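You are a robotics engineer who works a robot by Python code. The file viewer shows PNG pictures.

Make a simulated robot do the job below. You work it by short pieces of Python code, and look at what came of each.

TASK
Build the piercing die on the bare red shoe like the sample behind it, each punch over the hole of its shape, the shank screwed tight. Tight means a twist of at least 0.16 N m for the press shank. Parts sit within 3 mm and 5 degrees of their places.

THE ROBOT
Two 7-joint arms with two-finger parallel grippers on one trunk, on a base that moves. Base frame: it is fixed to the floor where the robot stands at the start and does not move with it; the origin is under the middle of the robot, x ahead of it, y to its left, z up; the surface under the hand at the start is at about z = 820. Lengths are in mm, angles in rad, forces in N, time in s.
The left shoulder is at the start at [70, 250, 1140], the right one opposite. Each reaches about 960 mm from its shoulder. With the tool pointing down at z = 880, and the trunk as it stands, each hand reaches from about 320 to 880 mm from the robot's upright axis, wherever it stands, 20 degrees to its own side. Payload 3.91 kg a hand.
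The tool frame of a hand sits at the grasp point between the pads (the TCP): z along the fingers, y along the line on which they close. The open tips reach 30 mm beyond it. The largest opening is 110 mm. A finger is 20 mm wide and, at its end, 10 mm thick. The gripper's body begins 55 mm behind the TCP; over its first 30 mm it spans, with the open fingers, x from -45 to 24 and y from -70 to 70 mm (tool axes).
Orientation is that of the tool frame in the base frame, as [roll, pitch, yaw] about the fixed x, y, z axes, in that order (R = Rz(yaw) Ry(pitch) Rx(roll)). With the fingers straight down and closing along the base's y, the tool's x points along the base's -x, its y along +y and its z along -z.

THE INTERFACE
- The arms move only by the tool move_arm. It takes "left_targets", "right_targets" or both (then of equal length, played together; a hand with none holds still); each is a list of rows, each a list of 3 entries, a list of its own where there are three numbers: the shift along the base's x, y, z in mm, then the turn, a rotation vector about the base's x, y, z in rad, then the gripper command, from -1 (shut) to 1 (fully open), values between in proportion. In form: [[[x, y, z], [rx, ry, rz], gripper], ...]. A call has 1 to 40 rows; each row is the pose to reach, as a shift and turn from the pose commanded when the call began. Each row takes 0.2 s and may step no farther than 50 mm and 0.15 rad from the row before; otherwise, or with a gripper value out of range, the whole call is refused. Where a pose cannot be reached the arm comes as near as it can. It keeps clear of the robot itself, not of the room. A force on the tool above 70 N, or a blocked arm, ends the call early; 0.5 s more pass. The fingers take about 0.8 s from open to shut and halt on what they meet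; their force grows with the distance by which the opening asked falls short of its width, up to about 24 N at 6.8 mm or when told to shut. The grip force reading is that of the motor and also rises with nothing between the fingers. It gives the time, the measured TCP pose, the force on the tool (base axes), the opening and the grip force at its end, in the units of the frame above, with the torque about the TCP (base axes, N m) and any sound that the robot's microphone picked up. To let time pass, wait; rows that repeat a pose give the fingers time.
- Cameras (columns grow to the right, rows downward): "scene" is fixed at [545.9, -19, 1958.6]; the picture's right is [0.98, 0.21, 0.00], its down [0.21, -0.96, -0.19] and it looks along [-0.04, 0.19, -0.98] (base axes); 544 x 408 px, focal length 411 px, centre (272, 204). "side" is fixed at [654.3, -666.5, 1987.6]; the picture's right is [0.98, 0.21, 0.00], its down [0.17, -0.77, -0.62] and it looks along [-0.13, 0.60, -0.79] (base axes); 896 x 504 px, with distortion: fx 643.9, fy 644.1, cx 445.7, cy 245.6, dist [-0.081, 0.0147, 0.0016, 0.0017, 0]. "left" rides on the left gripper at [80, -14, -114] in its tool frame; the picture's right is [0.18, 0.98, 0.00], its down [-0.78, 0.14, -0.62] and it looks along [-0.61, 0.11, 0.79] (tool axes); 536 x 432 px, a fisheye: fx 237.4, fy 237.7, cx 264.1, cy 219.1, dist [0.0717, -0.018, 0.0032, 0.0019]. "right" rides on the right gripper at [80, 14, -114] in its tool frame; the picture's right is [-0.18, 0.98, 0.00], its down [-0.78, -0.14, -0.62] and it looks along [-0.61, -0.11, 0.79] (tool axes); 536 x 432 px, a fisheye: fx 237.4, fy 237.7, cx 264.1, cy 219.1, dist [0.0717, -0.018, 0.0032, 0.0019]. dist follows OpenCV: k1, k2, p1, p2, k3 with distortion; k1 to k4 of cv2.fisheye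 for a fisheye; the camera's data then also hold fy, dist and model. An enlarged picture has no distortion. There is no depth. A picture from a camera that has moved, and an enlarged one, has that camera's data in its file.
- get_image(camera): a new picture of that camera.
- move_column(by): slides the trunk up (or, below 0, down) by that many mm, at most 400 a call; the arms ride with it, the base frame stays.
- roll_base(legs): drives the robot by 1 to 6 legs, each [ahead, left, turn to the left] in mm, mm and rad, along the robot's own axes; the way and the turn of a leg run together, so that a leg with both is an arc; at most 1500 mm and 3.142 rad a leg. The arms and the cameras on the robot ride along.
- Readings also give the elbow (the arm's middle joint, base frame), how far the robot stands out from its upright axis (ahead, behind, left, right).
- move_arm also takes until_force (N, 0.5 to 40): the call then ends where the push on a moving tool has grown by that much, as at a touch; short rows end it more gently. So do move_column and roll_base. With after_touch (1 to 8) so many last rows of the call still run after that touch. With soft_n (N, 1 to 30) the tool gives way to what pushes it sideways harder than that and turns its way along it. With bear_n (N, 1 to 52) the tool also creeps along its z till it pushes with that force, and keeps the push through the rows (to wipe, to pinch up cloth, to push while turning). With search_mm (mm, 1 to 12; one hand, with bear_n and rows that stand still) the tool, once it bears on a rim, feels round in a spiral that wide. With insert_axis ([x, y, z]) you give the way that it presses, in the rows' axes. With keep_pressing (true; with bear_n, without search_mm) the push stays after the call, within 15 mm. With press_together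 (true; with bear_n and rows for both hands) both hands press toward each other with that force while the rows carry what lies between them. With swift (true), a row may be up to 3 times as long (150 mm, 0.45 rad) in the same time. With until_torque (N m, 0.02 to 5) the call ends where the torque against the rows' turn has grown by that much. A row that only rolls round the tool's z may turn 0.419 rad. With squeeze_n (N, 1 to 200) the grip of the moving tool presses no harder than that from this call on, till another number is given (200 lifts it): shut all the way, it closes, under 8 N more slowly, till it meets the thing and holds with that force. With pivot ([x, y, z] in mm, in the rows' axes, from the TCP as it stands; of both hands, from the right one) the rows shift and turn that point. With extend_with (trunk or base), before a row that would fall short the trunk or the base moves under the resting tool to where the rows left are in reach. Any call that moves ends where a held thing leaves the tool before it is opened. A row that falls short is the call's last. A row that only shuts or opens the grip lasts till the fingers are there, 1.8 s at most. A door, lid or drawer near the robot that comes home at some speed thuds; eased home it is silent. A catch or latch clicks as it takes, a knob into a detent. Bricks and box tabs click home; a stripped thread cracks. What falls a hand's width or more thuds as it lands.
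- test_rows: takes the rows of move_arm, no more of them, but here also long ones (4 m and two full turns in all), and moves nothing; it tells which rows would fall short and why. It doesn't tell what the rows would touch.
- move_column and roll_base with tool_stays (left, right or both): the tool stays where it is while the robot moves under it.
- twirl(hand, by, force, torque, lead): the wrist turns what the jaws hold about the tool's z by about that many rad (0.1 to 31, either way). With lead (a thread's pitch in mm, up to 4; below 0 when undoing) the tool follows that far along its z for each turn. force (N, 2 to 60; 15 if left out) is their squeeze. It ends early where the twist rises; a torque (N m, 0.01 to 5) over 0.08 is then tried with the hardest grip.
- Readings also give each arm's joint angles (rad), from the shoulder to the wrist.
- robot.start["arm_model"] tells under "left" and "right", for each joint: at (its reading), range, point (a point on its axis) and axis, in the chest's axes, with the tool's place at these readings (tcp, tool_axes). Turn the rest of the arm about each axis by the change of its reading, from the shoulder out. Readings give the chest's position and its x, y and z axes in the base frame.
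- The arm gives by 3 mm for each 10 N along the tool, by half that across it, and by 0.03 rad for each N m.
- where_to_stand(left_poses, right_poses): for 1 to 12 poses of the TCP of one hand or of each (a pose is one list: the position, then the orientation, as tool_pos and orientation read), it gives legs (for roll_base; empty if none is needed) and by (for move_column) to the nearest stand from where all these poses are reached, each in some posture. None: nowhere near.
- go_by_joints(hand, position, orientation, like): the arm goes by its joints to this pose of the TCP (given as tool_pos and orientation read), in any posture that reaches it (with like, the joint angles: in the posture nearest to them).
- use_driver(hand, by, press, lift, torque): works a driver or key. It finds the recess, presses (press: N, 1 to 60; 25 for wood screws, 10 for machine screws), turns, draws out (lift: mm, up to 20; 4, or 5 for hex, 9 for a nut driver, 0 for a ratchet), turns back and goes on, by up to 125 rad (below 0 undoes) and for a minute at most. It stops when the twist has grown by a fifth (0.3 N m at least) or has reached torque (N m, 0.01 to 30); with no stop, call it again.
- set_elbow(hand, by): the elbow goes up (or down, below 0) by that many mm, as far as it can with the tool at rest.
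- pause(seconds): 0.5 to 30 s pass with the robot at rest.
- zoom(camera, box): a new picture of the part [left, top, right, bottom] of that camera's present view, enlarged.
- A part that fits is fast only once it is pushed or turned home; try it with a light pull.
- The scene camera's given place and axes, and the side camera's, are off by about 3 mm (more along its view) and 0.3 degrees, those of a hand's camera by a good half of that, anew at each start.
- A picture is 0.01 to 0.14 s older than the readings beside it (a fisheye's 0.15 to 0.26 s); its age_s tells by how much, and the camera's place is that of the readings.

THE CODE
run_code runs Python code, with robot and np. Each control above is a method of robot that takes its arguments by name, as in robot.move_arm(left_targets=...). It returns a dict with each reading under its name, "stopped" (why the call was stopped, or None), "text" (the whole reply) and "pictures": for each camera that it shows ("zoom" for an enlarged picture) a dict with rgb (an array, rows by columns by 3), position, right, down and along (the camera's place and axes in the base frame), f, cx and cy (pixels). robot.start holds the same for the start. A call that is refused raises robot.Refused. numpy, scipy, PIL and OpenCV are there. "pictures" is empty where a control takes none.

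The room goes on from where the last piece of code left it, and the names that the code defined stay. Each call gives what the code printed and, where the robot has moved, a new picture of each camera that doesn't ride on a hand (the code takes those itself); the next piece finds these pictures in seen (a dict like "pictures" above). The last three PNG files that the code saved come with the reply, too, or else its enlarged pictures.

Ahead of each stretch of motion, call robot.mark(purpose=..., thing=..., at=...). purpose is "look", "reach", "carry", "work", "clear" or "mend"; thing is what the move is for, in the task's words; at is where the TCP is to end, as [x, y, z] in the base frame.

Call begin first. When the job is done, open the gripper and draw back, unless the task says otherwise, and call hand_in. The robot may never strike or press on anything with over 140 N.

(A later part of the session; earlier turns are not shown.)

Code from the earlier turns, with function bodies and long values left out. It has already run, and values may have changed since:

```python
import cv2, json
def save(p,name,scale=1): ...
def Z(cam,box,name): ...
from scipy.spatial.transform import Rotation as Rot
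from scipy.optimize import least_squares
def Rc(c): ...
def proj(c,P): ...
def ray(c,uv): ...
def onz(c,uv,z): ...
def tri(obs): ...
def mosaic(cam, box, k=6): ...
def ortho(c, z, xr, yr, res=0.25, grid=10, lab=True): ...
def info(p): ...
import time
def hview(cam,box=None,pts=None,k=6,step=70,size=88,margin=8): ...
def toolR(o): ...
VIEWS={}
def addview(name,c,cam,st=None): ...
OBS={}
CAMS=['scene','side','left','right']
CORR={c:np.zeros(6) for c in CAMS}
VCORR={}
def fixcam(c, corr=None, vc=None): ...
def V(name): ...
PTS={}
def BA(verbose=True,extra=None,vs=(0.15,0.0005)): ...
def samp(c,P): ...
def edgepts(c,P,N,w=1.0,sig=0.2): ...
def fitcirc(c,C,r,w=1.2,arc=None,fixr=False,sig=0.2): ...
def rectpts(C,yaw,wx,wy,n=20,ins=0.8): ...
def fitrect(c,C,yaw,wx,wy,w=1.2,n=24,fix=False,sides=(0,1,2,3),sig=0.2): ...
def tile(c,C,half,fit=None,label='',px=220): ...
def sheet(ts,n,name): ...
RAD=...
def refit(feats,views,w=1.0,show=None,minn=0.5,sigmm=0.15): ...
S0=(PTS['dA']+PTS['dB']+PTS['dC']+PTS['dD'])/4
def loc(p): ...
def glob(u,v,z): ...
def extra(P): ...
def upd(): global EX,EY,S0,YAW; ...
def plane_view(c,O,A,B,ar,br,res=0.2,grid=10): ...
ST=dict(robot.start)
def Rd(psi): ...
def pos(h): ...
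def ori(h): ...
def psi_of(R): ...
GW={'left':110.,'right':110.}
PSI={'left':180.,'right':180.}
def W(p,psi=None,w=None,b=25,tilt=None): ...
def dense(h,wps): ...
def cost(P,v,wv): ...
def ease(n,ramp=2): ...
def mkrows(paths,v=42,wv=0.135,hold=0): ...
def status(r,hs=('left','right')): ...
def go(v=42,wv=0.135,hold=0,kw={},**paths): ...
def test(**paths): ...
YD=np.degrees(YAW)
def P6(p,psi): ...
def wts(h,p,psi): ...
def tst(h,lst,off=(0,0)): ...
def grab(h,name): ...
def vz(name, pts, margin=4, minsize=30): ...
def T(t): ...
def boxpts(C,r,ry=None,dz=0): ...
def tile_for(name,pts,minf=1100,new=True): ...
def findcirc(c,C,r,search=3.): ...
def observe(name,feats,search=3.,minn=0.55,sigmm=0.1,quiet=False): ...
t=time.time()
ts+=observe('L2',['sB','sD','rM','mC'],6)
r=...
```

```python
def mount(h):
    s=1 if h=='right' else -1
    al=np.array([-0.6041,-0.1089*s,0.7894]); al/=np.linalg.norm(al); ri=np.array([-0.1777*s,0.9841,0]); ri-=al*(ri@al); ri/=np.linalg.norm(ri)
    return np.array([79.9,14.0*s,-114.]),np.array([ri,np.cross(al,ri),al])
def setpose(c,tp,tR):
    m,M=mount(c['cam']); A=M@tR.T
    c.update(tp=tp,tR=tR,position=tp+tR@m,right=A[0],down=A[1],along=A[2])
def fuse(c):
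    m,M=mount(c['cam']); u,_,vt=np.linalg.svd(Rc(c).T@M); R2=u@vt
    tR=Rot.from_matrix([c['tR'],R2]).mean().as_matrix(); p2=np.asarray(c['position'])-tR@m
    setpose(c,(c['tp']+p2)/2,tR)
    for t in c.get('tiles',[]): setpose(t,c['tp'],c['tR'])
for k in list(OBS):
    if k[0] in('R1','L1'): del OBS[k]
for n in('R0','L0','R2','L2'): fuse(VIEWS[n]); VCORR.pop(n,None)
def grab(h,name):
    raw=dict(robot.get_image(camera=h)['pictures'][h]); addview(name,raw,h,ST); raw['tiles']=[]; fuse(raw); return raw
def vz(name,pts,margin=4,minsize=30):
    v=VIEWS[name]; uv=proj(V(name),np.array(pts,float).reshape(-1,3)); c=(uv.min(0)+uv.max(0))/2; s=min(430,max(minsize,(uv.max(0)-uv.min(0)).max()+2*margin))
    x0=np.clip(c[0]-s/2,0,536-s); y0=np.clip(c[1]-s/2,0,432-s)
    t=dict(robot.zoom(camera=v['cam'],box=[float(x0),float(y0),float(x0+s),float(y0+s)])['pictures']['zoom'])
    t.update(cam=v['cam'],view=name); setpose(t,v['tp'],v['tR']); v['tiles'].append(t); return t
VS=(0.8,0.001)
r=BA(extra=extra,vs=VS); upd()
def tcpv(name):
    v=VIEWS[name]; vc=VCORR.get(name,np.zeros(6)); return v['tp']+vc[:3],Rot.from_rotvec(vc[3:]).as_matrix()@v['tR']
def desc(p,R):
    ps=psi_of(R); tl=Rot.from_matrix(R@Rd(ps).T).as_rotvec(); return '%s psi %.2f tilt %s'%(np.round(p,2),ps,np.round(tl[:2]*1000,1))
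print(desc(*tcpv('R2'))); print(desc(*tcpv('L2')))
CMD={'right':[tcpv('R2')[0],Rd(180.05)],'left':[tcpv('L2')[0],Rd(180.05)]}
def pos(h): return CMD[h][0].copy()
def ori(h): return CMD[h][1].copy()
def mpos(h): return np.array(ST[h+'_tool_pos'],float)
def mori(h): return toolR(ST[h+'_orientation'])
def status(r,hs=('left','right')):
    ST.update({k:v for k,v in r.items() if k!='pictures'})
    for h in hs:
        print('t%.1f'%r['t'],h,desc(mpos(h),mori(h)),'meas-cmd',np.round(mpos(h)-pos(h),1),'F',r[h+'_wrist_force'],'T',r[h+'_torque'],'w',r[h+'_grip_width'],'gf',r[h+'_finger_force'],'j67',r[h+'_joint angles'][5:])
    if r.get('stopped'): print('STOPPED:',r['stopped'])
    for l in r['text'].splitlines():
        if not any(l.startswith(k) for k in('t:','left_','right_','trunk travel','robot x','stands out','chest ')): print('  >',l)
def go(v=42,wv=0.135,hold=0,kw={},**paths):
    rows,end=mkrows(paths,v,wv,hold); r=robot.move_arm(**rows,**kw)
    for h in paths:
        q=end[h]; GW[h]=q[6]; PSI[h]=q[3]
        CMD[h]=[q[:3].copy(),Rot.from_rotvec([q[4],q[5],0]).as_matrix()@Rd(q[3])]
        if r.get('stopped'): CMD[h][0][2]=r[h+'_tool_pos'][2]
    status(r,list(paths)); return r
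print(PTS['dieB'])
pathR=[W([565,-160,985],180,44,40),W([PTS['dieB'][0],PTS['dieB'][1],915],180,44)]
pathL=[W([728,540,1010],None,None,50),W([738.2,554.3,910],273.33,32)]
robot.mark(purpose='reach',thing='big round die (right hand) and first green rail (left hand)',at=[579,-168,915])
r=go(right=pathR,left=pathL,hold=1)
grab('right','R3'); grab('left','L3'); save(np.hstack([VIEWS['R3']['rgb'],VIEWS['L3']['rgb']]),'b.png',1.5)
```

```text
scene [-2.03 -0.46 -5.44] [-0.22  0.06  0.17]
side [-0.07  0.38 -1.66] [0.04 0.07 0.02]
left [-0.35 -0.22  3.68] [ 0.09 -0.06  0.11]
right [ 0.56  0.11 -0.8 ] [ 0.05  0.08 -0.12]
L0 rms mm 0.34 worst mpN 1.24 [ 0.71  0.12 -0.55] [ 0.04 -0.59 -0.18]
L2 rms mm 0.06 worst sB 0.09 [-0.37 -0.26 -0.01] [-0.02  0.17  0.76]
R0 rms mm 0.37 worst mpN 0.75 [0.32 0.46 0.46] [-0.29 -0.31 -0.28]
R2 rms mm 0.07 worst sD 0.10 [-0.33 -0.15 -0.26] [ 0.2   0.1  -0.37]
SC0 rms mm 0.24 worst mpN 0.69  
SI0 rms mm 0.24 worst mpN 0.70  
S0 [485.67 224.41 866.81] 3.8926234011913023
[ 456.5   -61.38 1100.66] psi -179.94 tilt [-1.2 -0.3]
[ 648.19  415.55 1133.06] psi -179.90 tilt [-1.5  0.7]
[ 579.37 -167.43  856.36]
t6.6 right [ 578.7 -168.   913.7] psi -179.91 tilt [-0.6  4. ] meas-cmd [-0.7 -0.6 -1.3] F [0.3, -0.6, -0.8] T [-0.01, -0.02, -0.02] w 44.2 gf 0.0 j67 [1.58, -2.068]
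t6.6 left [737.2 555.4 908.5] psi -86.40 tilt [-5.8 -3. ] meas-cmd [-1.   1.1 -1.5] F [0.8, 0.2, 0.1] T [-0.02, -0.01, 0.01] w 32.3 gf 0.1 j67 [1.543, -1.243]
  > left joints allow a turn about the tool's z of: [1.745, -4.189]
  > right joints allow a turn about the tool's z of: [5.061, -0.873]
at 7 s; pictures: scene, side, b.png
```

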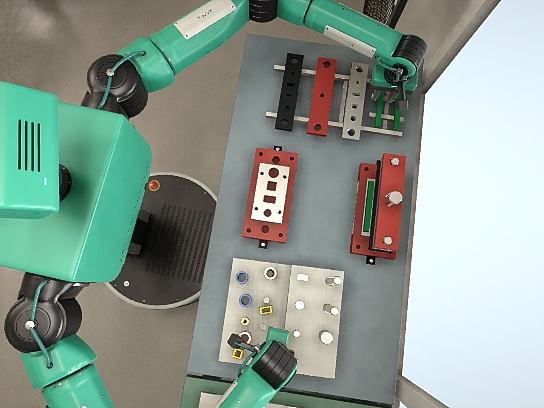

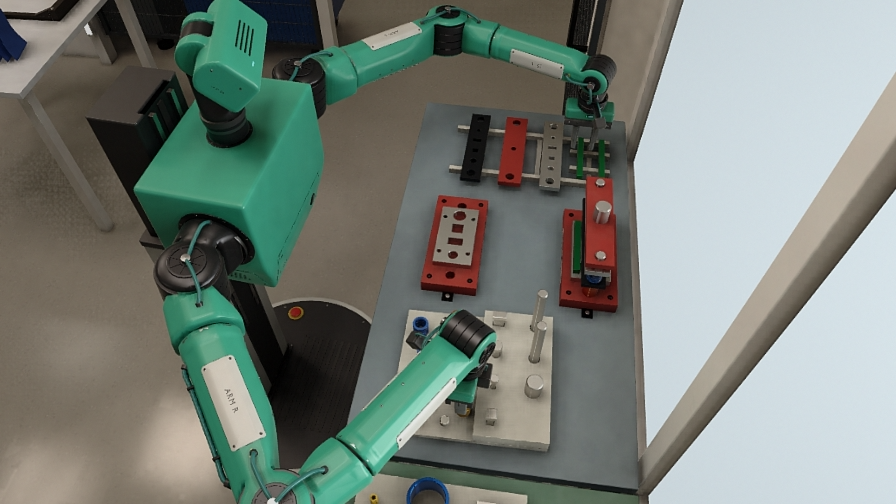

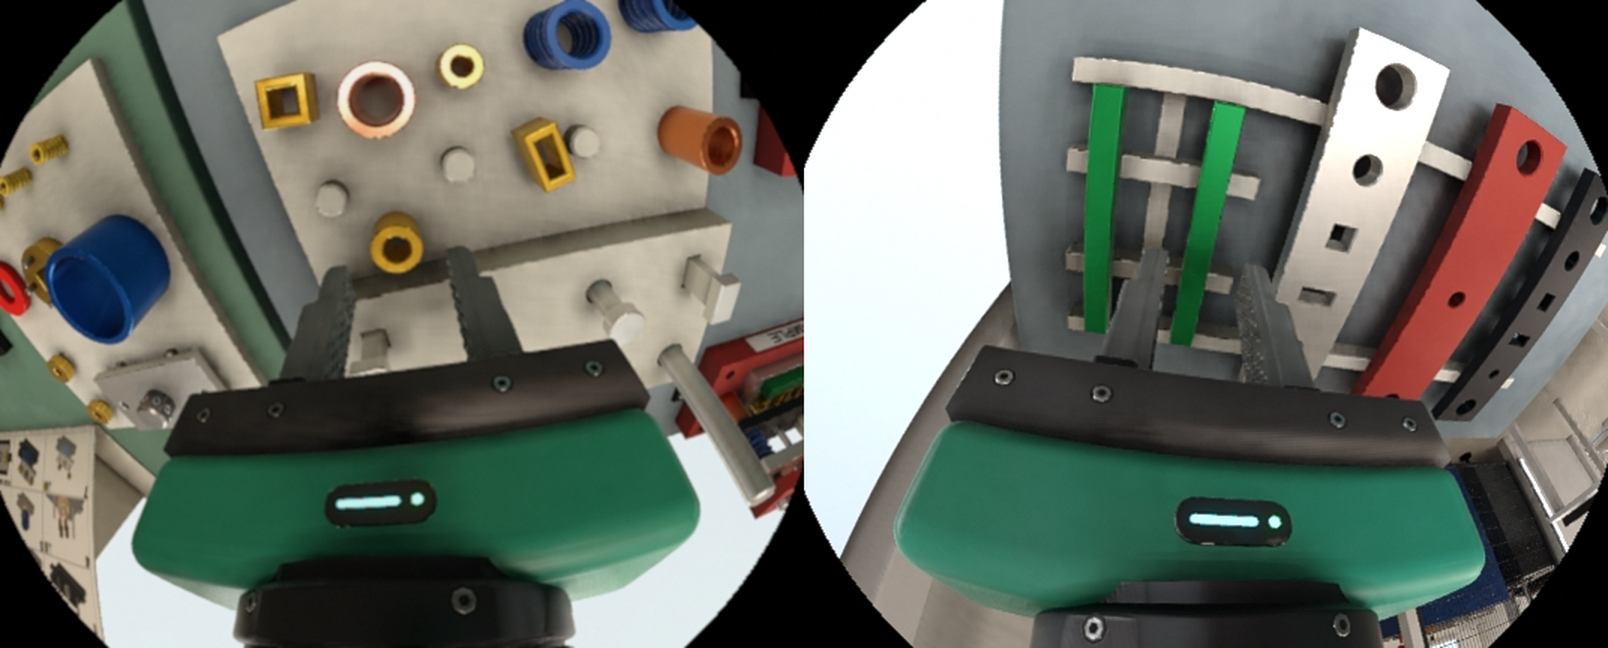

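```python
RECT={}  # name -> [yaw, wx, wy]
def outline(f,C):
    if f in RECT: return rectpts(np.array(C,float),*RECT[f],n=22)
    a=np.linspace(0,2*np.pi,90,endpoint=False); N=np.stack([np.cos(a),np.sin(a),0*a],1); return np.array(C)+RAD[f]*N,N
def findshape(c,f,C,search):
    P,N=outline(f,C); res=.15; hx,hy=np.abs(P-C).max(0)[:2]+search+1.5
    im=ortho(c,C[2],(C[0]-hx,C[0]+hx),(C[1]-hy,C[1]+hy),res,0).astype(np.float32); im=cv2.GaussianBlur(np.sqrt(im+4),(0,0),1.5)
    gx=cv2.Sobel(im,cv2.CV_32F,1,0); gy=cv2.Sobel(im,cv2.CV_32F,0,1); n=int(search/res); sc=np.zeros((2*n+1,2*n+1),np.float32)
    for p,nn in zip(P-C,N):
        u=int(round((hx+p[0])/res)); v=int(round((hy-p[1])/res))
        sc+=np.sqrt(np.linalg.norm(gx[v-n:v+n+1,u-n:u+n+1]*nn[0]-gy[v-n:v+n+1,u-n:u+n+1]*nn[1],axis=2))
    j,i=np.unravel_index(sc.argmax(),sc.shape); return np.array(C)+[(i-n)*res,-(j-n)*res,0]
FIT={}
def observe(name,feats,search=3.,minn=0.55,sigmm=0.1,quiet=False,px=200):
    ts=[]; line=''
    for f in feats:
        P=PTS[f]; o,_=outline(f,P); h=np.abs(o-P).max(0)
        t=tile_for(name,boxpts(P,h[0]+search*.7+1,h[1]+search*.7+1)) if 'tiles' in VIEWS[name] else None
        c=T(t) if t is not None else V(name)
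        C=findshape(c,f,P,search) if search>0 else P
        ft=fitrect(c,C,*RECT[f],0.6) if f in RECT else fitcirc(c,C,RAD[f],0.6)
        ts.append(tile(c,P,h.max()+5,ft,f+' '+name,px)); FIT[name,f]=ft
        if ft is None: line+=f+' none; '; continue
        if f in RECT:
            line+='%s %.2fx%.2f y%.2f n%.2f (%.1f,%.1f); '%(f,ft['wx'],ft['wy'],np.degrees(ft['yaw']),ft['n'],*(ft['C']-P)[:2]); bad=max(abs(ft['wx']-RECT[f][1]),abs(ft['wy']-RECT[f][2]))>0.8+0.02*max(RECT[f][1:])
        else:
            line+='%s D%.2f n%.2f (%.1f,%.1f); '%(f,2*ft['r'],ft['n'],*(ft['C']-P)[:2]); bad=abs(ft['r']-RAD[f])>0.04*RAD[f]+.1
        if ft['n']>minn and not bad:
            cv=V(name); s=sigmm*(1 if f[0] in'sdhm' and f[:2] not in('sp','di','sh') else 2)
            OBS[name,f]=(proj(cv,ft['C']),max(0.12,s*cv['f']/np.linalg.norm(ft['C']-cv['position'])))
        else: line=line[:-2]+' REJ; '
    if not quiet: print(name,line)
    return ts
sh=S0-np.array([485.12,223.76,866.83])
RECT.update(dieR=[np.radians(21.8),30.9,16.9],dieQ=[np.radians(-6.9),22.9,22.9]); PTS.update(dieR=np.array([540.9,-83.6,856.2]),dieQ=np.array([493.6,-204.7,856.2]))
RAD.update(pg1=7.2,pg2=7.2,pg3=7.2)
RY=np.radians(3.30); RX=np.array([np.cos(RY),np.sin(RY),0]); RV=np.array([-np.sin(RY),np.cos(RY),0])
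st0=PTS['tS']+100*RV; st0[2]=850
PTS.update(tB=st0-57*RV,tQ=st0-19*RV,tR=st0+19*RV,tN=st0+100*RV,ts=st0+57*RV,rN=PTS['rM']+100*RV,rail1=np.array([738.4,554.9,850]),rail2=np.array([792.2,557.8,850]))
RAD.update(tB=8.2,ts=5.2,tS=11.2,tN=11.2,rS=11.2,rN=11.2,rM=6.2); RECT.update(tQ=[RY,14.4,14.4],tR=[RY,22.4,10.4],rail1=[RY,13.5,139.5],rail2=[RY,13.5,139.5])
ts=observe('R3',['bu2','dieS','dieB','sp2','bu1','puB','dieR','dieQ','pg1','pg2','pg3'],3)
ts+=observe('L3',['tS','tB','tQ','rS','rM'],4)
sheet(ts,8,'a.png')
ts=[]
for n in('R3','L3'):
    c=VIEWS[n]; w=ST[c['cam']+'_grip_width']; t=vz(n,[c['tp']+c['tR']@[a,b*(w/2+14),z] for a in(-10,10) for b in(-1,1) for z in(10,36)]); ts.append(t['rgb'])
save(np.hstack(ts),'b.png',1.5)
```

```text
R3 bu2 D31.01 n0.92 (-1.1,-0.5); dieS D18.80 n0.96 (-0.9,-0.5); dieB D26.80 n0.83 (-1.0,-0.6); sp2 D31.85 n0.96 (-0.7,-0.5); bu1 D31.47 n0.92 (-1.0,-1.7); puB D20.91 n0.61 (-1.1,-0.8); dieR 31.25x17.42 y22.16 n0.92 (-0.7,-0.6); dieQ 22.70x22.75 y-7.27 n0.94 (-0.2,-1.0); pg1 D15.17 n1.00 (-0.7,0.6); pg2 D15.33 n0.30 (-0.7,-1.8) REJ; pg3 D15.13 n0.88 (-1.0,-1.0); 
L3 tS D22.90 n1.00 (-2.3,-2.1); tB D16.77 n0.93 (-2.2,-1.8); tQ 14.33x14.83 y3.28 n0.92 (-2.5,-1.7); rS D22.85 n0.88 (-2.5,-1.7); rM D12.45 n1.00 (-1.7,-2.0);
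at 7 s; pictures: a.png, b.png
```

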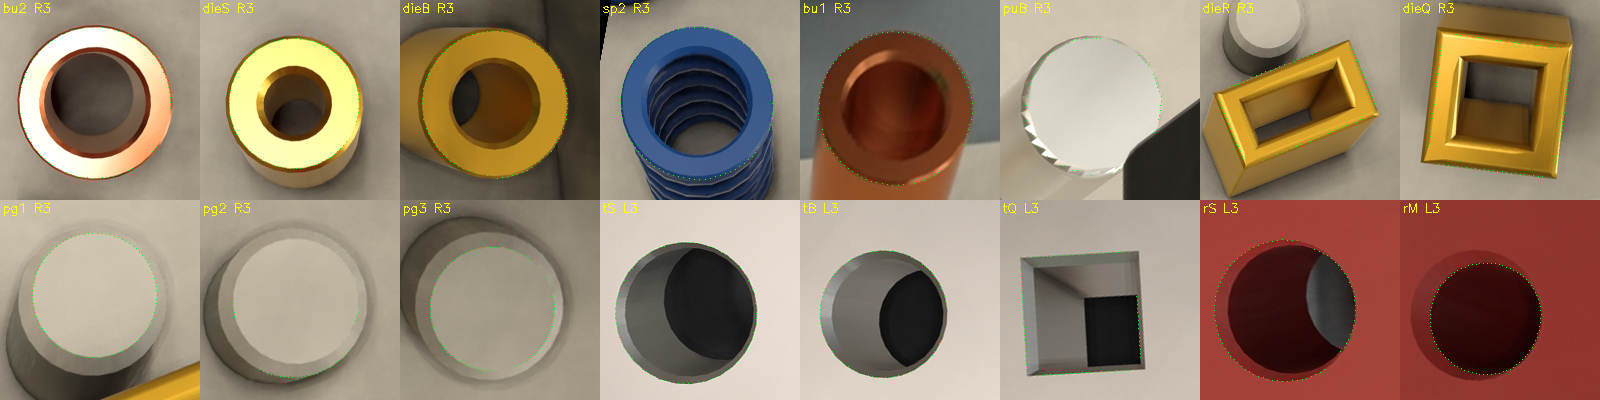

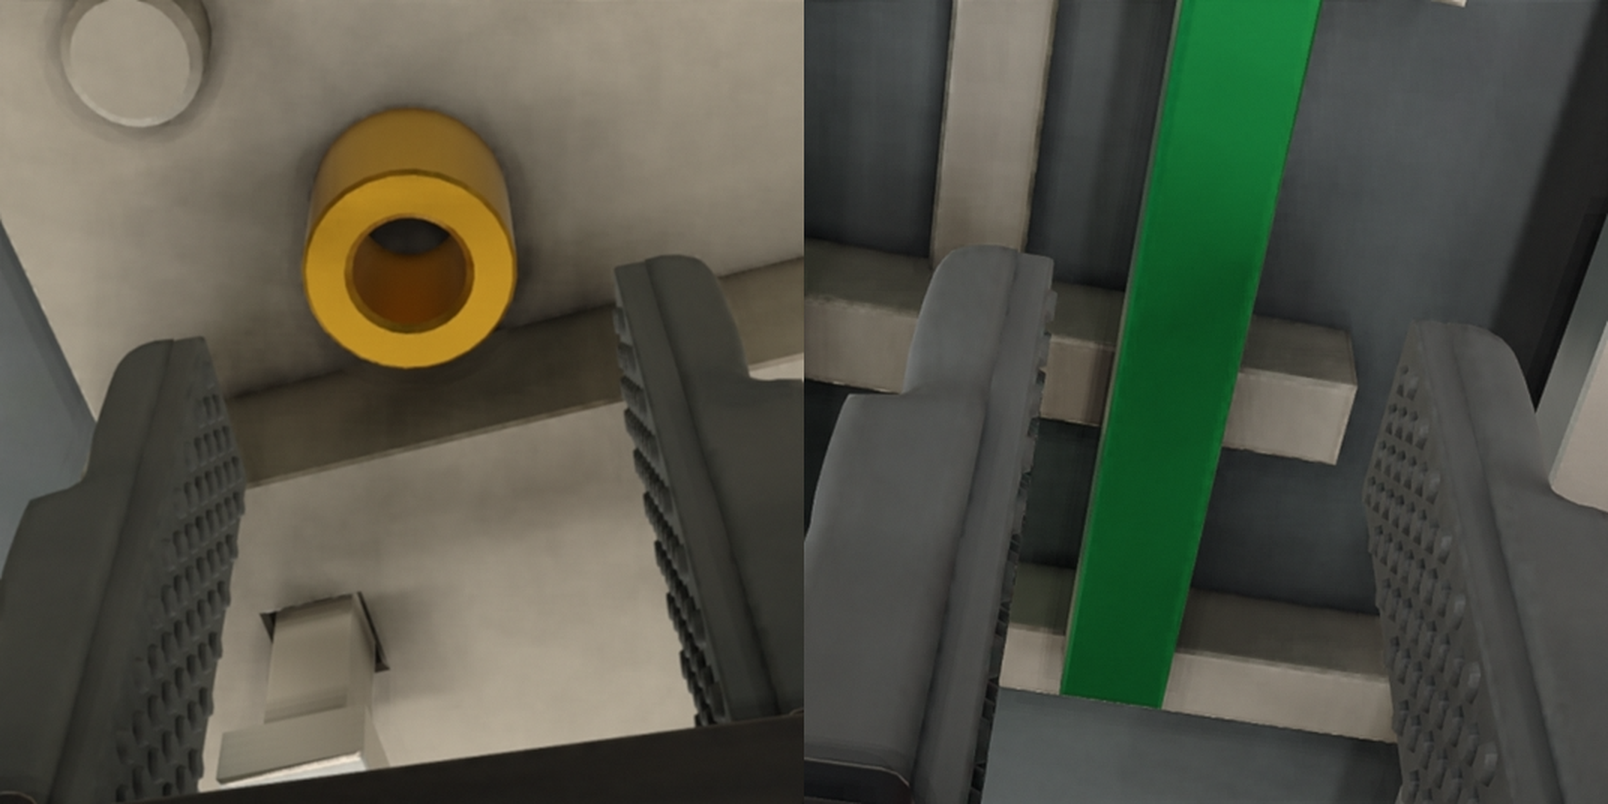

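```python
RAD.update(tS=11.35,tN=11.35,rS=11.35,rN=11.35,tB=8.35,pg1=7.55,pg2=7.55,pg3=7.55)
for k in list(OBS):
    if k[1] in('tS','rS','kS','pg1','pg2','pg3') and k[0] not in('L3','R3'): del OBS[k]
ts=[]
ts+=observe('R3',['pg2'],1.5)
for v in('SC0','SI0','R0'): ts+=observe(v,['dieR','dieQ','pg1','pg2','pg3'],1.2,px=160)
ts+=observe('L0',['tS','tB','tQ','tR','tN','rS','rN'],1.2,px=160); ts+=observe('SI0',['tS','tB','tQ','tR','tN','rS','rail1','rail2'],1.0,px=160); ts+=observe('SC0',['tS','rail1','rail2'],1.0,px=160)
sheet(ts[1:],10,'a.png')
r=BA(extra=extra,vs=VS); upd()
print(desc(*tcpv('R3')),CMD['right'][0]); print(desc(*tcpv('L3')),CMD['left'][0])
def fview(c,name):
    p,R=tcpv(name); return lambda ar,br,res=.1: plane_view(c,p+R@[10,0,0],R[:,1],-R[:,2],ar,br,res,5)
a=fview(T(VIEWS['R3']['tiles'][-1]),'R3')((-40,40),(-40,5)); b=fview(T(VIEWS['L3']['tiles'][-1]),'L3')((-40,40),(-40,5))
save(np.hstack([a,b]),'b.png')
a=fview(V('R0'),'R0')((-75,-45),(-40,5));b=fview(V('R0'),'R0')((45,75),(-40,5)); c=fview(V('L0'),'L0')((-75,-45),(-40,5));d=fview(V('L0'),'L0')((45,75),(-40,5))
save(np.hstack([a,b,c,d]),'c.png')
```

```text
R3 pg2 D15.25 n1.00 (-0.6,-0.1); 
SC0 dieR 30.76x17.01 y21.72 n0.96 (-0.3,-0.6); dieQ 22.79x23.18 y-6.93 n1.00 (-0.3,-0.2); pg1 D14.99 n1.00 (-0.5,-0.3); pg2 D15.00 n0.96 (-0.6,-0.4); pg3 D14.95 n0.74 (-0.7,-0.1); 
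SI0 dieR 31.37x17.02 y21.79 n0.88 (0.2,-0.1); dieQ 22.75x23.15 y-6.82 n1.00 (-0.3,0.0); pg1 D14.99 n1.00 (-0.8,1.2); pg2 D16.13 n0.39 (-1.2,0.0) REJ; pg3 D14.98 n0.89 (-1.0,1.1); 
R0 dieR 30.84x17.28 y21.54 n0.98 (-0.0,-0.4); dieQ 22.50x23.33 y-6.80 n0.95 (-0.1,-0.2); pg1 D15.13 n0.96 (1.3,0.2); pg2 D15.13 n0.74 (1.6,-0.2); pg3 D15.57 n0.67 (1.1,-0.6); 
L0 tS D22.55 n0.81 (0.2,0.5); tB D16.53 n0.76 (0.1,0.5); tQ 14.09x14.67 y2.74 n0.76 (0.4,0.7); tR 22.40x10.39 y3.28 n0.66 (-1.3,0.8); tN D22.72 n0.78 (0.0,0.9); rS D22.82 n0.80 (-0.0,0.7); rN D22.70 n0.62 (0.1,1.1); 
SI0 tS D22.73 n0.68 (-0.3,0.8); tB D16.71 n0.71 (-0.2,0.9); tQ 13.85x14.66 y3.61 n0.92 (0.2,0.9); tR 21.64x10.67 y3.21 n0.88 (-1.0,0.9); tN D22.78 n0.77 (-0.3,1.1); rS D22.59 n0.48 (-0.1,1.1) REJ; rail1 13.41x139.53 y3.27 n0.78 (0.1,0.0); rail2 13.49x139.50 y3.32 n0.66 (0.2,0.2); 
SC0 tS D22.54 n0.81 (-0.4,0.3); rail1 13.36x139.19 y3.61 n0.84 (0.4,-0.2); rail2 12.98x139.27 y3.41 n0.86 (0.2,-0.0); 
scene [-2.2  -0.73 -5.75] [-0.15  0.07  0.15]
side [-0.56  0.93 -2.06] [0.06 0.07 0.01]
left [-1.43 -0.38  4.01] [ 0.06 -0.03  0.09]
right [-0.14  0.38 -0.78] [ 0.03  0.11 -0.1 ]
L0 rms mm 0.30 worst mpN 1.36 [ 0.47  0.12 -0.58] [ 0.08 -0.55 -0.14]
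L2 rms mm 0.07 worst sB 0.10 [-0.58 -0.26 -0.03] [-0.05  0.23  0.84]
L3 rms mm 0.08 worst tQ 0.14 [ 0.43  0.46 -0.02] [-0.01  0.01 -0.16]
R0 rms mm 0.29 worst mC 0.71 [0.12 0.2  0.41] [-0.38 -0.16 -0.24]
R2 rms mm 0.07 worst sD 0.11 [-0.56 -0.39 -0.33] [ 0.05  0.19 -0.42]
R3 rms mm 0.28 worst dieQ 0.82 [0.46 0.1  0.19] [ 0.22 -0.12  0.02]
SC0 rms mm 0.21 worst mpN 0.73  
SI0 rms mm 0.22 worst mpN 0.70  
S0 [485.47 223.32 866.54] 3.8792537070272024
[ 578.89 -168.08  914.09] psi -179.91 tilt [-1.3  3.8] [ 579.37 -167.43  915.  ]
[737.85 555.91 908.55] psi -86.38 tilt [-4.  -2.2] [738.2 554.3 910. ]
at 7 s; pictures: a.png, b.png, c.png
```

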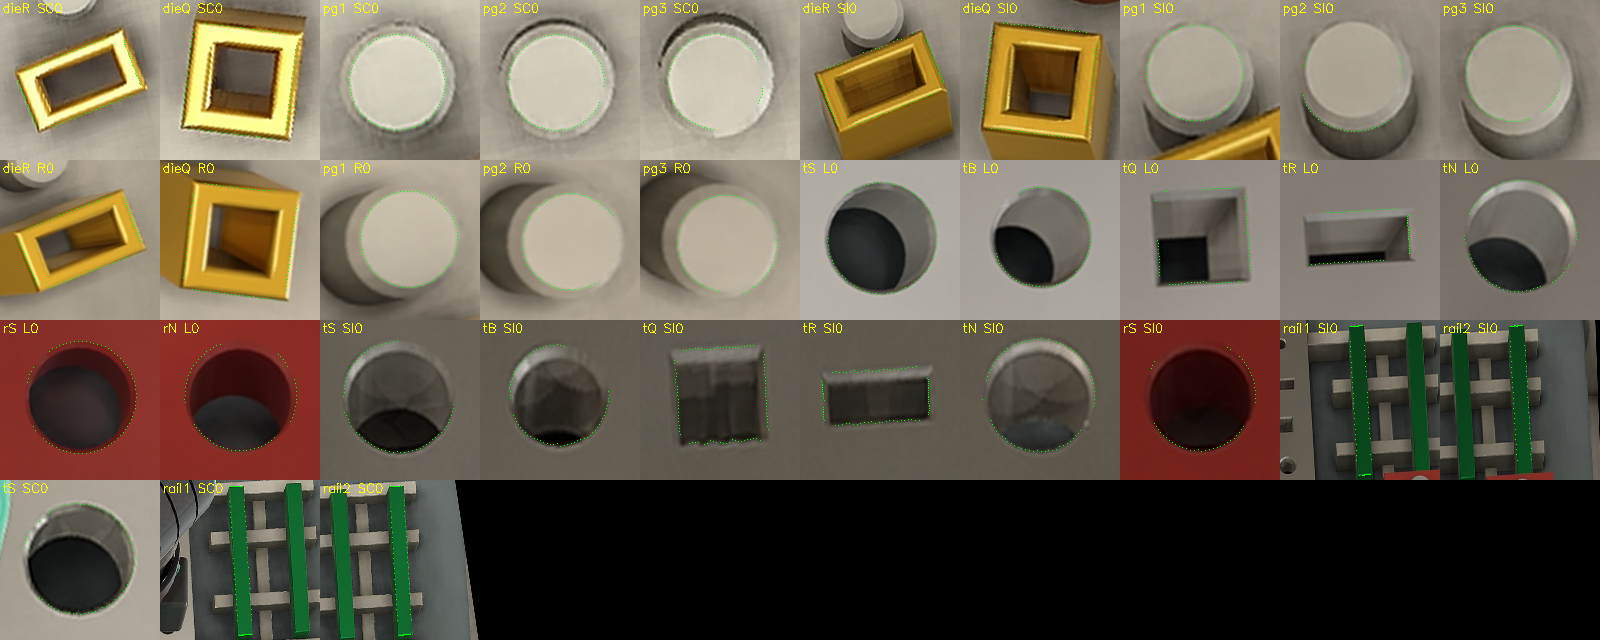

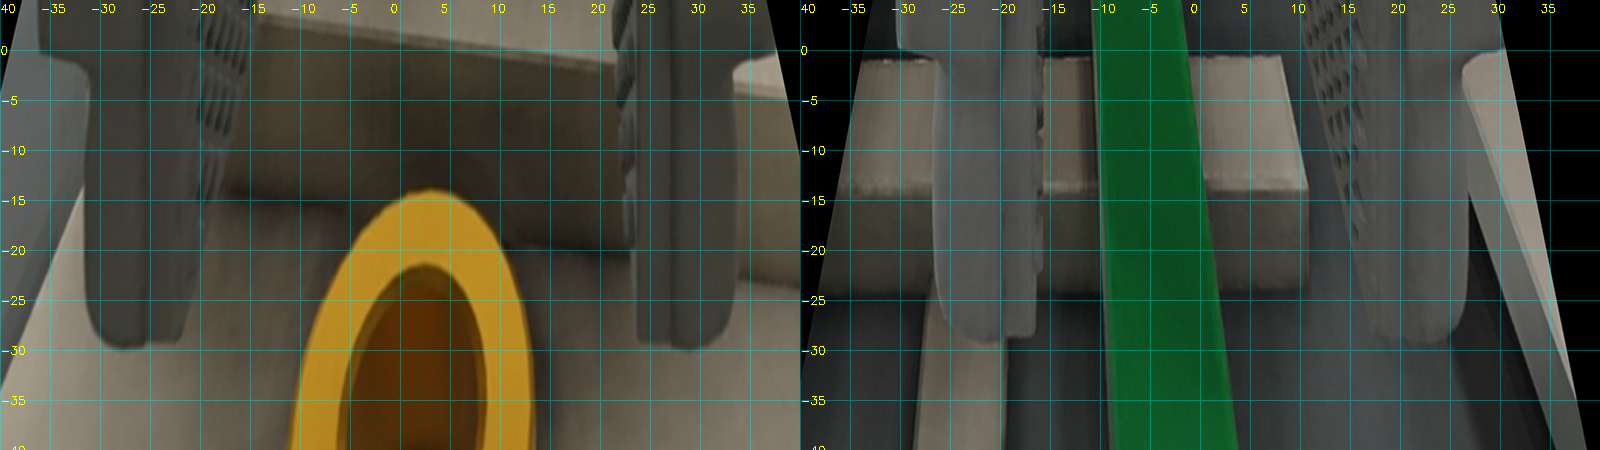

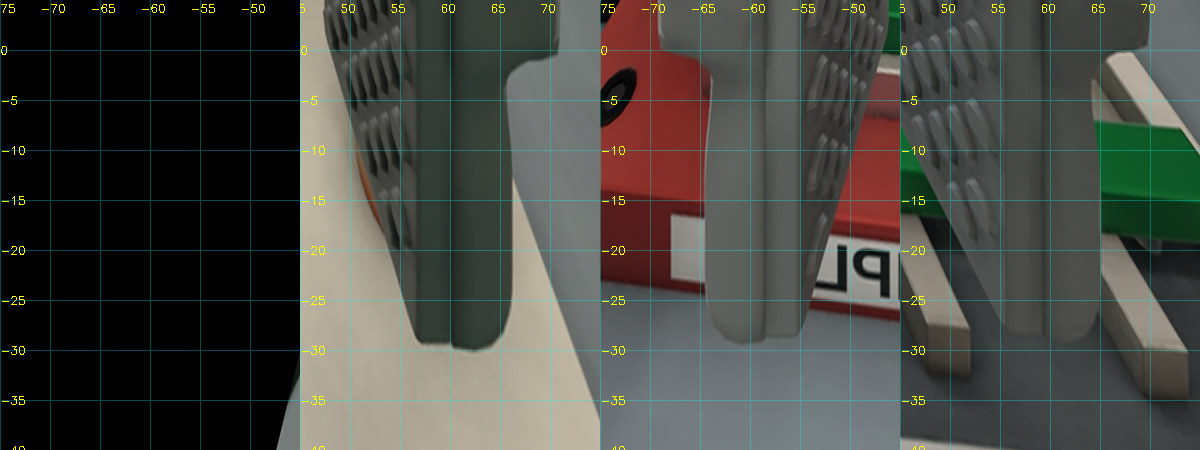

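```python
def toolcam(h,corr=None):
    c=dict(VIEWS['R3' if h=='right' else 'L3']); setpose(c,np.zeros(3),np.eye(3)); return fixcam(c,corr)
FING={'right':[([10,-25.5,29.4],-44.2),([10,27.1,29.4],44.2),([10,60.2,29.4],109.8)],'left':[([10,-19.6,28.7],-32.3),([10,20.7,28.6],32.3),([10,-58.6,28.7],-109.8),([10,59.4,28.4],109.8)]}
FOBS={h:(proj(toolcam(h),np.array([p for p,w in FING[h]],float)),np.array([[10,np.sign(w)*(abs(w)/2+3.95),29.4] for p,w in FING[h]])) for h in FING}
import inspect
def BA(verbose=True,extra=extra,vs=(0.8,0.001)):
    from scipy.sparse import lil_matrix
    cnt={}
    for v,f in OBS: cnt[f]=cnt.get(f,0)+1
    names=sorted(f for f in cnt if cnt[f]>=2)
    vn=sorted({v for v,f in OBS if f in names}); hv=[v for v in vn if VIEWS[v]['cam'] in('left','right')]
    x0=np.concatenate([CORR[c] for c in CAMS]+[VCORR.get(v,np.zeros(6)) for v in hv]+[PTS[f] for f in names])
    by={v:[f for vv,f in OBS if vv==v and f in names] for v in vn}; o=24+6*len(hv)
    idx={v:[names.index(f) for f in by[v]] for v in vn}; UV={v:np.array([OBS[v,f][0] for f in by[v]]) for v in vn}; SG={v:np.array([OBS[v,f][1] for f in by[v]])[:,None] for v in vn}
    def res(x,split=False):
        P=x[o:].reshape(-1,3); out=[]; per={}
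        for v in vn:
            c=VIEWS[v]; i=CAMS.index(c['cam'])
            cc=fixcam(c,x[6*i:6*i+6],x[24+6*hv.index(v):30+6*hv.index(v)] if v in hv else None)
            e=proj(cc,P[idx[v]])-UV[v]
            if split: per[v]=e*np.linalg.norm(P[idx[v]]-cc['position'],axis=1)[:,None]/c['f']
            out.append((e/SG[v]).ravel())
        for i,c in enumerate(CAMS):
            out.append(x[6*i:6*i+6]/(np.array([2,2,3,.0035,.0035,.0035])*(1 if i<2 else .6)))
            if i>=2: out.append(((proj(toolcam(c,x[6*i:6*i+6]),FOBS[c][1])-FOBS[c][0])/0.4).ravel())
        out.append((x[24:o].reshape(-1,6)/np.array([vs[0]]*3+[vs[1]]*3)).ravel())
        if extra: out.append(extra(dict(zip(names,P))))
        return per if split else np.concatenate(out)
    r=least_squares(res,x0,loss='soft_l1',f_scale=2,x_scale='jac',max_nfev=25); x=r.x
    for i,c in enumerate(CAMS): CORR[c]=x[6*i:6*i+6]
    for j,v in enumerate(hv): VCORR[v]=x[24+6*j:30+6*j]
    for f,p in zip(names,x[o:].reshape(-1,3)): PTS[f]=p
    if verbose:
        for c in CAMS: print(c,np.round(CORR[c][:3],2),np.round(np.degrees(CORR[c][3:]),3))
        per=res(x,True)
        for v in vn:
            n=np.linalg.norm(per[v],axis=1); print(v,'rms mm %.2f'%np.sqrt((n**2).mean()),'worst',by[v][n.argmax()],'%.2f'%n.max(), np.round(VCORR[v][:3],2) if v in hv else '', np.round(VCORR[v][3:]*1000,2) if v in hv else '')
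    upd()
def pnp(name,vs=(0.9,0.0011),verbose=True):
    fs=[f for v,f in OBS if v==name]; c=VIEWS[name]; P=np.array([PTS[f] for f in fs]); UV=np.array([OBS[name,f][0] for f in fs]); SG=np.array([OBS[name,f][1] for f in fs])[:,None]
    def res(x): return np.r_[((proj(fixcam(c,vc=x),P)-UV)/SG).ravel(),x/np.array([vs[0]]*3+[vs[1]]*3)]
    x=least_squares(res,VCORR.get(name,np.zeros(6)),loss='soft_l1',f_scale=2,x_scale=[1,1,1,.001,.001,.001]).x; VCORR[name]=x
    cc=V(name); n=np.linalg.norm(proj(cc,P)-UV,axis=1)*np.linalg.norm(P-cc['position'],axis=1)/c['f']
    if verbose: print(name,'res',dict(zip(fs,np.round(n,2).tolist())),'vc',x[:3],x[3:]*1000,'\n  true',desc(*tcpv(name)),'true-cmd',tcpv(name)[0]-pos(c['cam']))
for k in[('L0','mpN'),('R0','mpN'),('R0','mC'),('L0','tR'),('SI0','tR'),('L0','pg1')]: OBS.pop(k,None)
BA()
for k in('dieB','dieS','dieQ','dieR','rail1','rail2','sA','tS','rM','pg1'): print(k,PTS[k])
print(desc(*tcpv('R3')),CMD['right'][0]); print(desc(*tcpv('L3')),CMD['left'][0])
```

```text
scene [-1.89 -0.34 -5.  ] [-0.13  0.07  0.17]
side [-0.27  1.38 -1.95] [0.09 0.07 0.03]
left [-1.92 -1.02  5.  ] [ 0.06 -0.04  0.12]
right [-0.92  0.23  0.46] [ 0.04  0.11 -0.08]
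L0 rms mm 0.08 worst mA 0.19 [ 0.6   0.08 -0.59] [ 0.08 -0.57 -0.2 ]
L2 rms mm 0.06 worst sB 0.10 [-0.48 -0.28 -0.01] [-0.03  0.19  0.78]
L3 rms mm 0.08 worst tQ 0.15 [ 0.28 -0.15 -0.06] [-0.07  0.   -0.08]
R0 rms mm 0.23 worst msh 0.72 [0.04 0.44 0.44] [-0.35 -0.21 -0.13]
R2 rms mm 0.06 worst sD 0.09 [-0.63 -0.14 -0.31] [ 0.11  0.22 -0.36]
R3 rms mm 0.28 worst dieQ 0.82 [0.45 0.37 0.25] [ 0.23 -0.13  0.05]
SC0 rms mm 0.17 worst shank 0.59  
SI0 rms mm 0.19 worst shank 0.57  
S0 [485.85 222.74 865.4 ] 3.9022284753232026
dieB [ 579.6  -169.3   855.37]
dieS [ 494.27 -124.98  854.98]
dieQ [ 493.7  -206.75  855.71]
dieR [541.06 -85.8  855.66]
rail1 [738.76 552.72 849.04]
rail2 [792.56 555.86 848.92]
sA [449.38 110.01 849.47]
tS [672.93 449.05 849.17]
rM [569.33 543.36 847.97]
pg1 [537.28 -60.42 843.37]
[ 578.88 -167.81  914.15] psi -179.91 tilt [-1.3  3.8] [ 579.37 -167.43  915.  ]
[737.7  555.3  908.51] psi -86.38 tilt [-4.1 -2.3] [738.2 554.3 910. ]
at 7 s; pictures: none, as the robot has not moved
```

```python
def sync(name):
    h=VIEWS[name]['cam']; p,R=tcpv(name); CMD[h]=[p.copy(),R.copy()]
def grip(h,w,n=1,kw={}):
    r=robot.move_arm(**{h+'_targets':[[[0,0,0],[0,0,0],float(w/55-1)]]*n},**kw); GW[h]=w; status(r,[h]); return r
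sync('R3'); sync('L3')
G=PTS['dieB']+[0,0,22]
robot.mark(purpose='reach',thing='big round die',at=G.tolist())
r=go(right=[W(G,180,44)],v=18)
r=grip('right',0,2)
grab('right','R4')
ts=observe('R4',['bu2','dieS','dieQ','pg1','pg2','pg3','dieR'],2); pnp('R4')
c=VIEWS['R4']; t=vz('R4',boxpts(PTS['dieB'],26,26)); save(t,'b.png',1.5); sheet(ts,8,'a.png')
```

```text
t7.9 right [ 577.8 -169.1  877.5] psi -179.79 tilt [-0.6 -1. ] meas-cmd [-1.8  0.2  0.1] F [0.4, -0.5, 0.4] T [-0.01, 0.01, -0.01] w 44.2 gf 0.0 j67 [1.524, -2.073]
  > right joints allow a turn about the tool's z of: [5.061, -0.873]
t8.9 right [ 577.8 -168.8  877.7] psi -179.91 tilt [-2.6  1. ] meas-cmd [-1.8  0.5  0.3] F [-0.7, -1.0, 1.9] T [0.0, -0.02, 0.0] w 26.7 gf 24.1 j67 [1.525, -2.073]
  > right joints allow a turn about the tool's z of: [5.061, -0.873]
R4 bu2 D30.85 n0.93 (-1.9,-0.4); dieS D18.70 n1.00 (-1.8,-0.6); dieQ 23.60x22.60 y-7.18 n0.95 (-1.5,-0.3); pg1 D14.91 n1.00 (-1.8,-0.8); pg2 D14.90 n1.00 (-1.9,-0.6); pg3 D15.56 n0.60 (-1.8,-0.6); dieR 31.02x17.32 y21.84 n0.96 (-1.9,-0.7); 
R4 res {'bu2': 0.23, 'dieS': 0.08, 'dieQ': 0.25, 'pg1': 0.08, 'pg2': 0.08, 'pg3': 0.2, 'dieR': 0.03} vc [1.74 0.5  0.36] [ 0.25  0.15 -0.27] 
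  true [ 579.77 -168.83  878.1 ] psi -179.96 tilt [-1.9 -0.3] true-cmd [0.17 0.46 0.73]
at 9 s; pictures: scene, side, b.png, a.png
```

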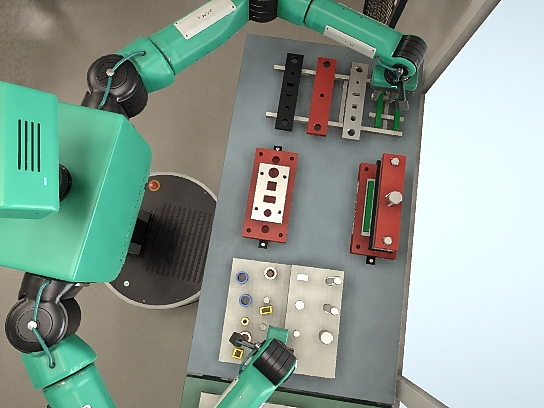

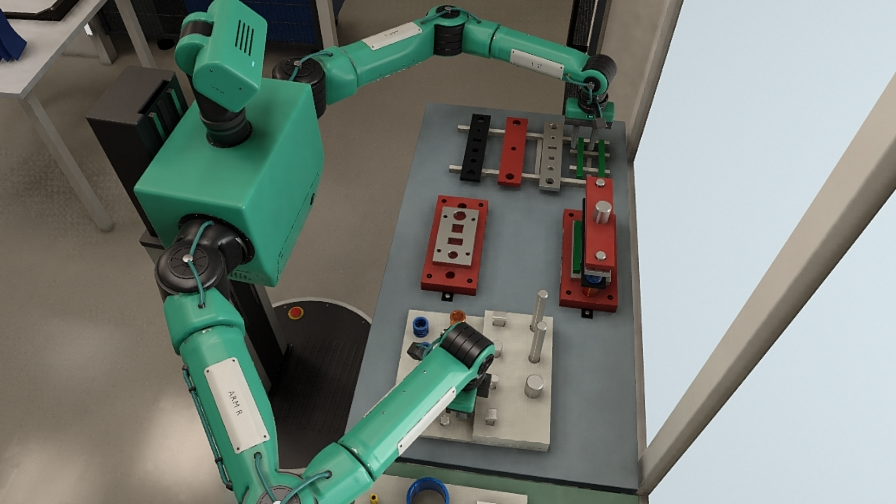

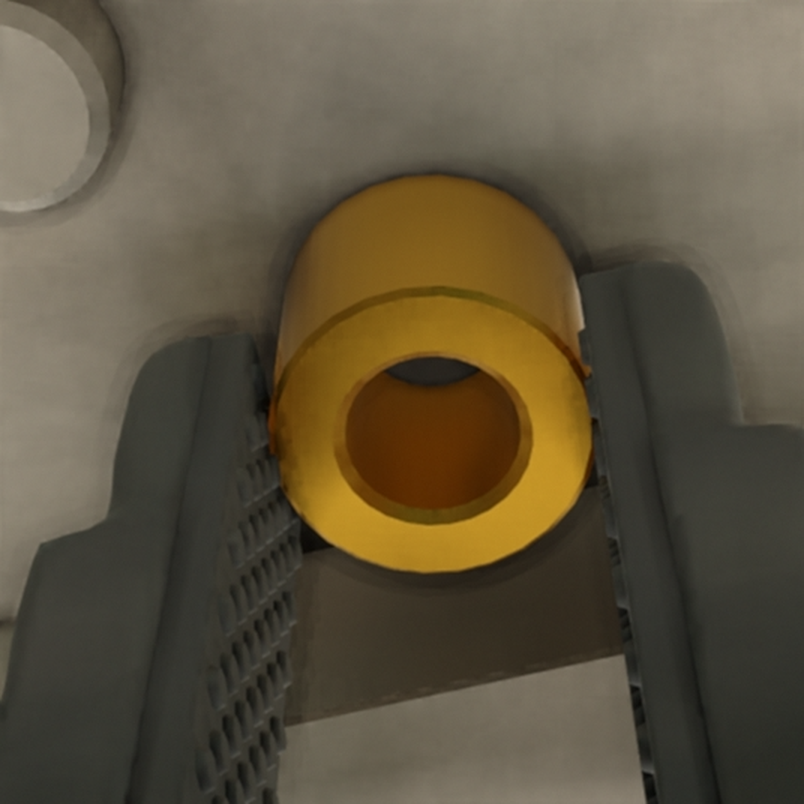

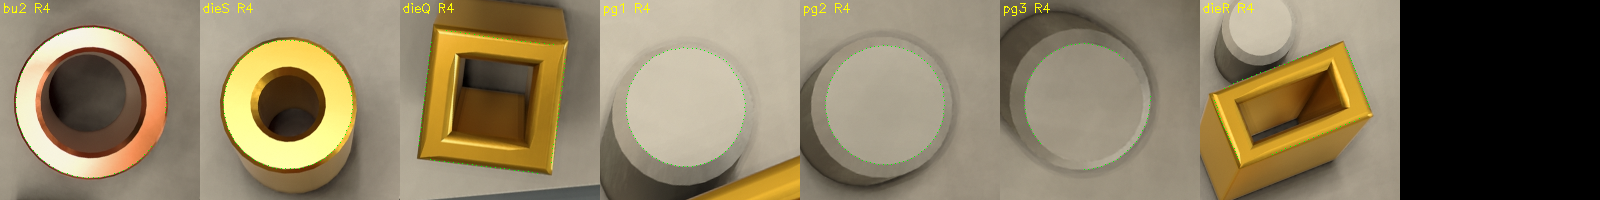

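```python
HELD={}
def held(name,f,C=None,t=None,search=2,minn=0):
    h=VIEWS[name]['cam']; C=PTS[f] if C is None else np.array(C,float); o,_=outline(f,C); hh=np.abs(o-C).max(0)
    t=t or tile_for(name,boxpts(C,hh[0]+3,hh[1]+3)); c=T(t); C1=findshape(c,f,C,search) if search else C
    ft=fitrect(c,C1,*RECT[f],0.6) if f in RECT else fitcirc(c,C1,RAD[f],0.5)
    p,R=tcpv(name); yaw=ft.get('yaw',0)
    HELD[h]=dict(f=f,p=R.T@(ft['C']-p),R=R.T@Rot.from_rotvec([0,0,yaw]).as_matrix(),tile=t)
    print('held',f,ft['C'],'moved',ft['C']-C,{k:round(float(v),3) for k,v in ft.items() if k in('r','wx','wy','n')},'yaw %.2f'%np.degrees(yaw),'in tool',HELD[h]['p'])
    return tile(c,C,hh.max()+5,ft,f,300)
im=held('R4','dieB',t=t)
c=T(t); p,R=tcpv('R4'); Cd=p+R@HELD['right']['p']
for z in(829.4,831.4):
    ft=fitcirc(c,[Cd[0],Cd[1],z+.5],14,1.5,arc=(120,240),fixr=True); print(z,ft['C'],ft['n'])
def tcp_for(h,P,psi): return np.array(P,float)-Rd(psi)@HELD[h]['p']
sync('R4')
tgt=tcp_for('right',PTS['hB']*[1,1,0]+[0,0,865.4+26+6],180+YD); print(tgt)
p0=pos('right')
robot.mark(purpose='carry',thing='big round die',at=tgt.tolist())
r=go(right=[W(p0+[0,0,70],180,0,35),W(tgt+[0,0,35],180+YD,0,25),W(tgt,180+YD,0)],hold=1)
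grab('right','R5'); save(VIEWS['R5']['rgb'],'b.png',2)
```

```text
held dieB [ 579.39 -168.98  855.37] moved [-0.21  0.31  0.  ] {'r': 13.4, 'n': 0.8} yaw 0.00 in tool [ 0.39 -0.11 22.73]
829.4 [ 580.56 -169.11  829.9 ] 1.0
831.4 [ 579.76 -168.97  831.9 ] 0.9142857142857143
[482.35 279.74 920.13]
t13.1 right [481.4 280.5 921.5] psi -176.24 tilt [0.6 0. ] meas-cmd [-1.   0.8  1.4] F [0.7, 0.1, -0.4] T [-0.02, 0.01, 0.02] w 26.7 gf 23.7 j67 [1.602, -1.485]
  > right joints allow a turn about the tool's z of: [4.538, -1.396]
at 13 s; pictures: scene, side, b.png
```

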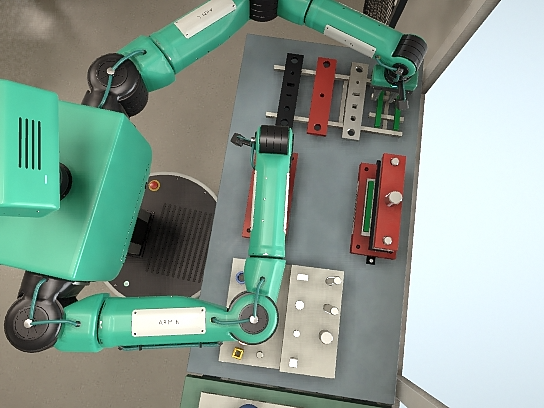

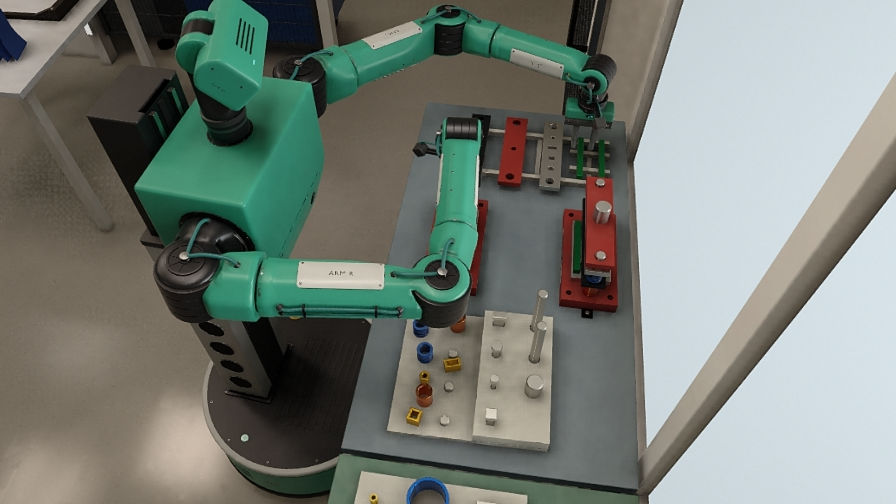

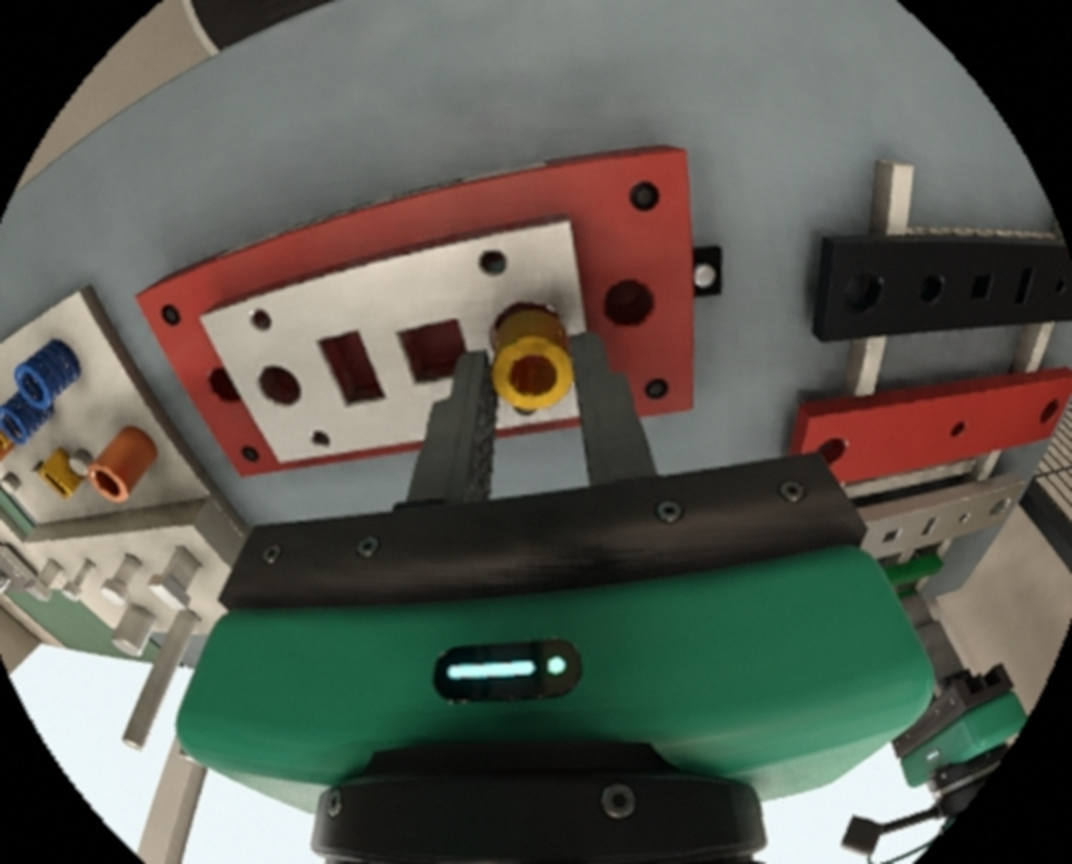

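```python
def heldnow(name,search=1.5):
    h=VIEWS[name]['cam']; H=HELD[h]; p,R=tcpv(name); C=p+R@H['p']; f=H['f']; old=H['p'].copy()
    if f in RECT: RECT[f][0]=np.radians(psi_of(R@H['R']))
    im=held(name,f,C,search=search); print('  slip in tool',HELD[h]['p']-old); return im
ts=observe('R5',['sA','sC','sD','dA','dC','dB','hS'],2.5); pnp('R5')
ts.append(cv2.resize(heldnow('R5'),(200,200))); sheet(ts,8,'a.png'); save(vz('R5',boxpts(PTS['hB'],25,25,35)),'b.png',1.5)
p,R=tcpv('R5'); print('die - pocket',p+R@(HELD['right']['p']+[0,0,24])-PTS['hB'])
```

```text
R5 sA D12.11 n0.91 (1.4,-1.3); sC D11.83 n1.00 (1.3,-0.9); sD D11.97 n1.00 (1.4,-0.9); dA D10.63 n0.81 (1.3,-1.1); dC D10.71 n1.00 (1.2,-1.0); dB D10.65 n0.87 (1.3,-1.1); hS D22.45 n0.72 (1.4,-1.1); 
R5 res {'sA': 0.12, 'sC': 0.02, 'sD': 0.06, 'dA': 0.06, 'dC': 0.05, 'dB': 0.06, 'hS': 0.01} vc [-1.2   0.96 -0.21] [ 0.1   0.29 -0.13] 
  true [480.98 281.36 920.97] psi -176.29 tilt [ 0.8 -1.6] true-cmd [-1.38  1.62  0.84]
held dieB [480.72 281.45 898.24] moved [0.09 0.21 0.  ] {'r': 13.455, 'n': 0.756} yaw 0.00 in tool [ 0.29  0.09 22.73]
  slip in tool [-0.1  0.2  0. ]
die - pocket [-1.21  1.86  8.98]
at 13 s; pictures: a.png, b.png
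```

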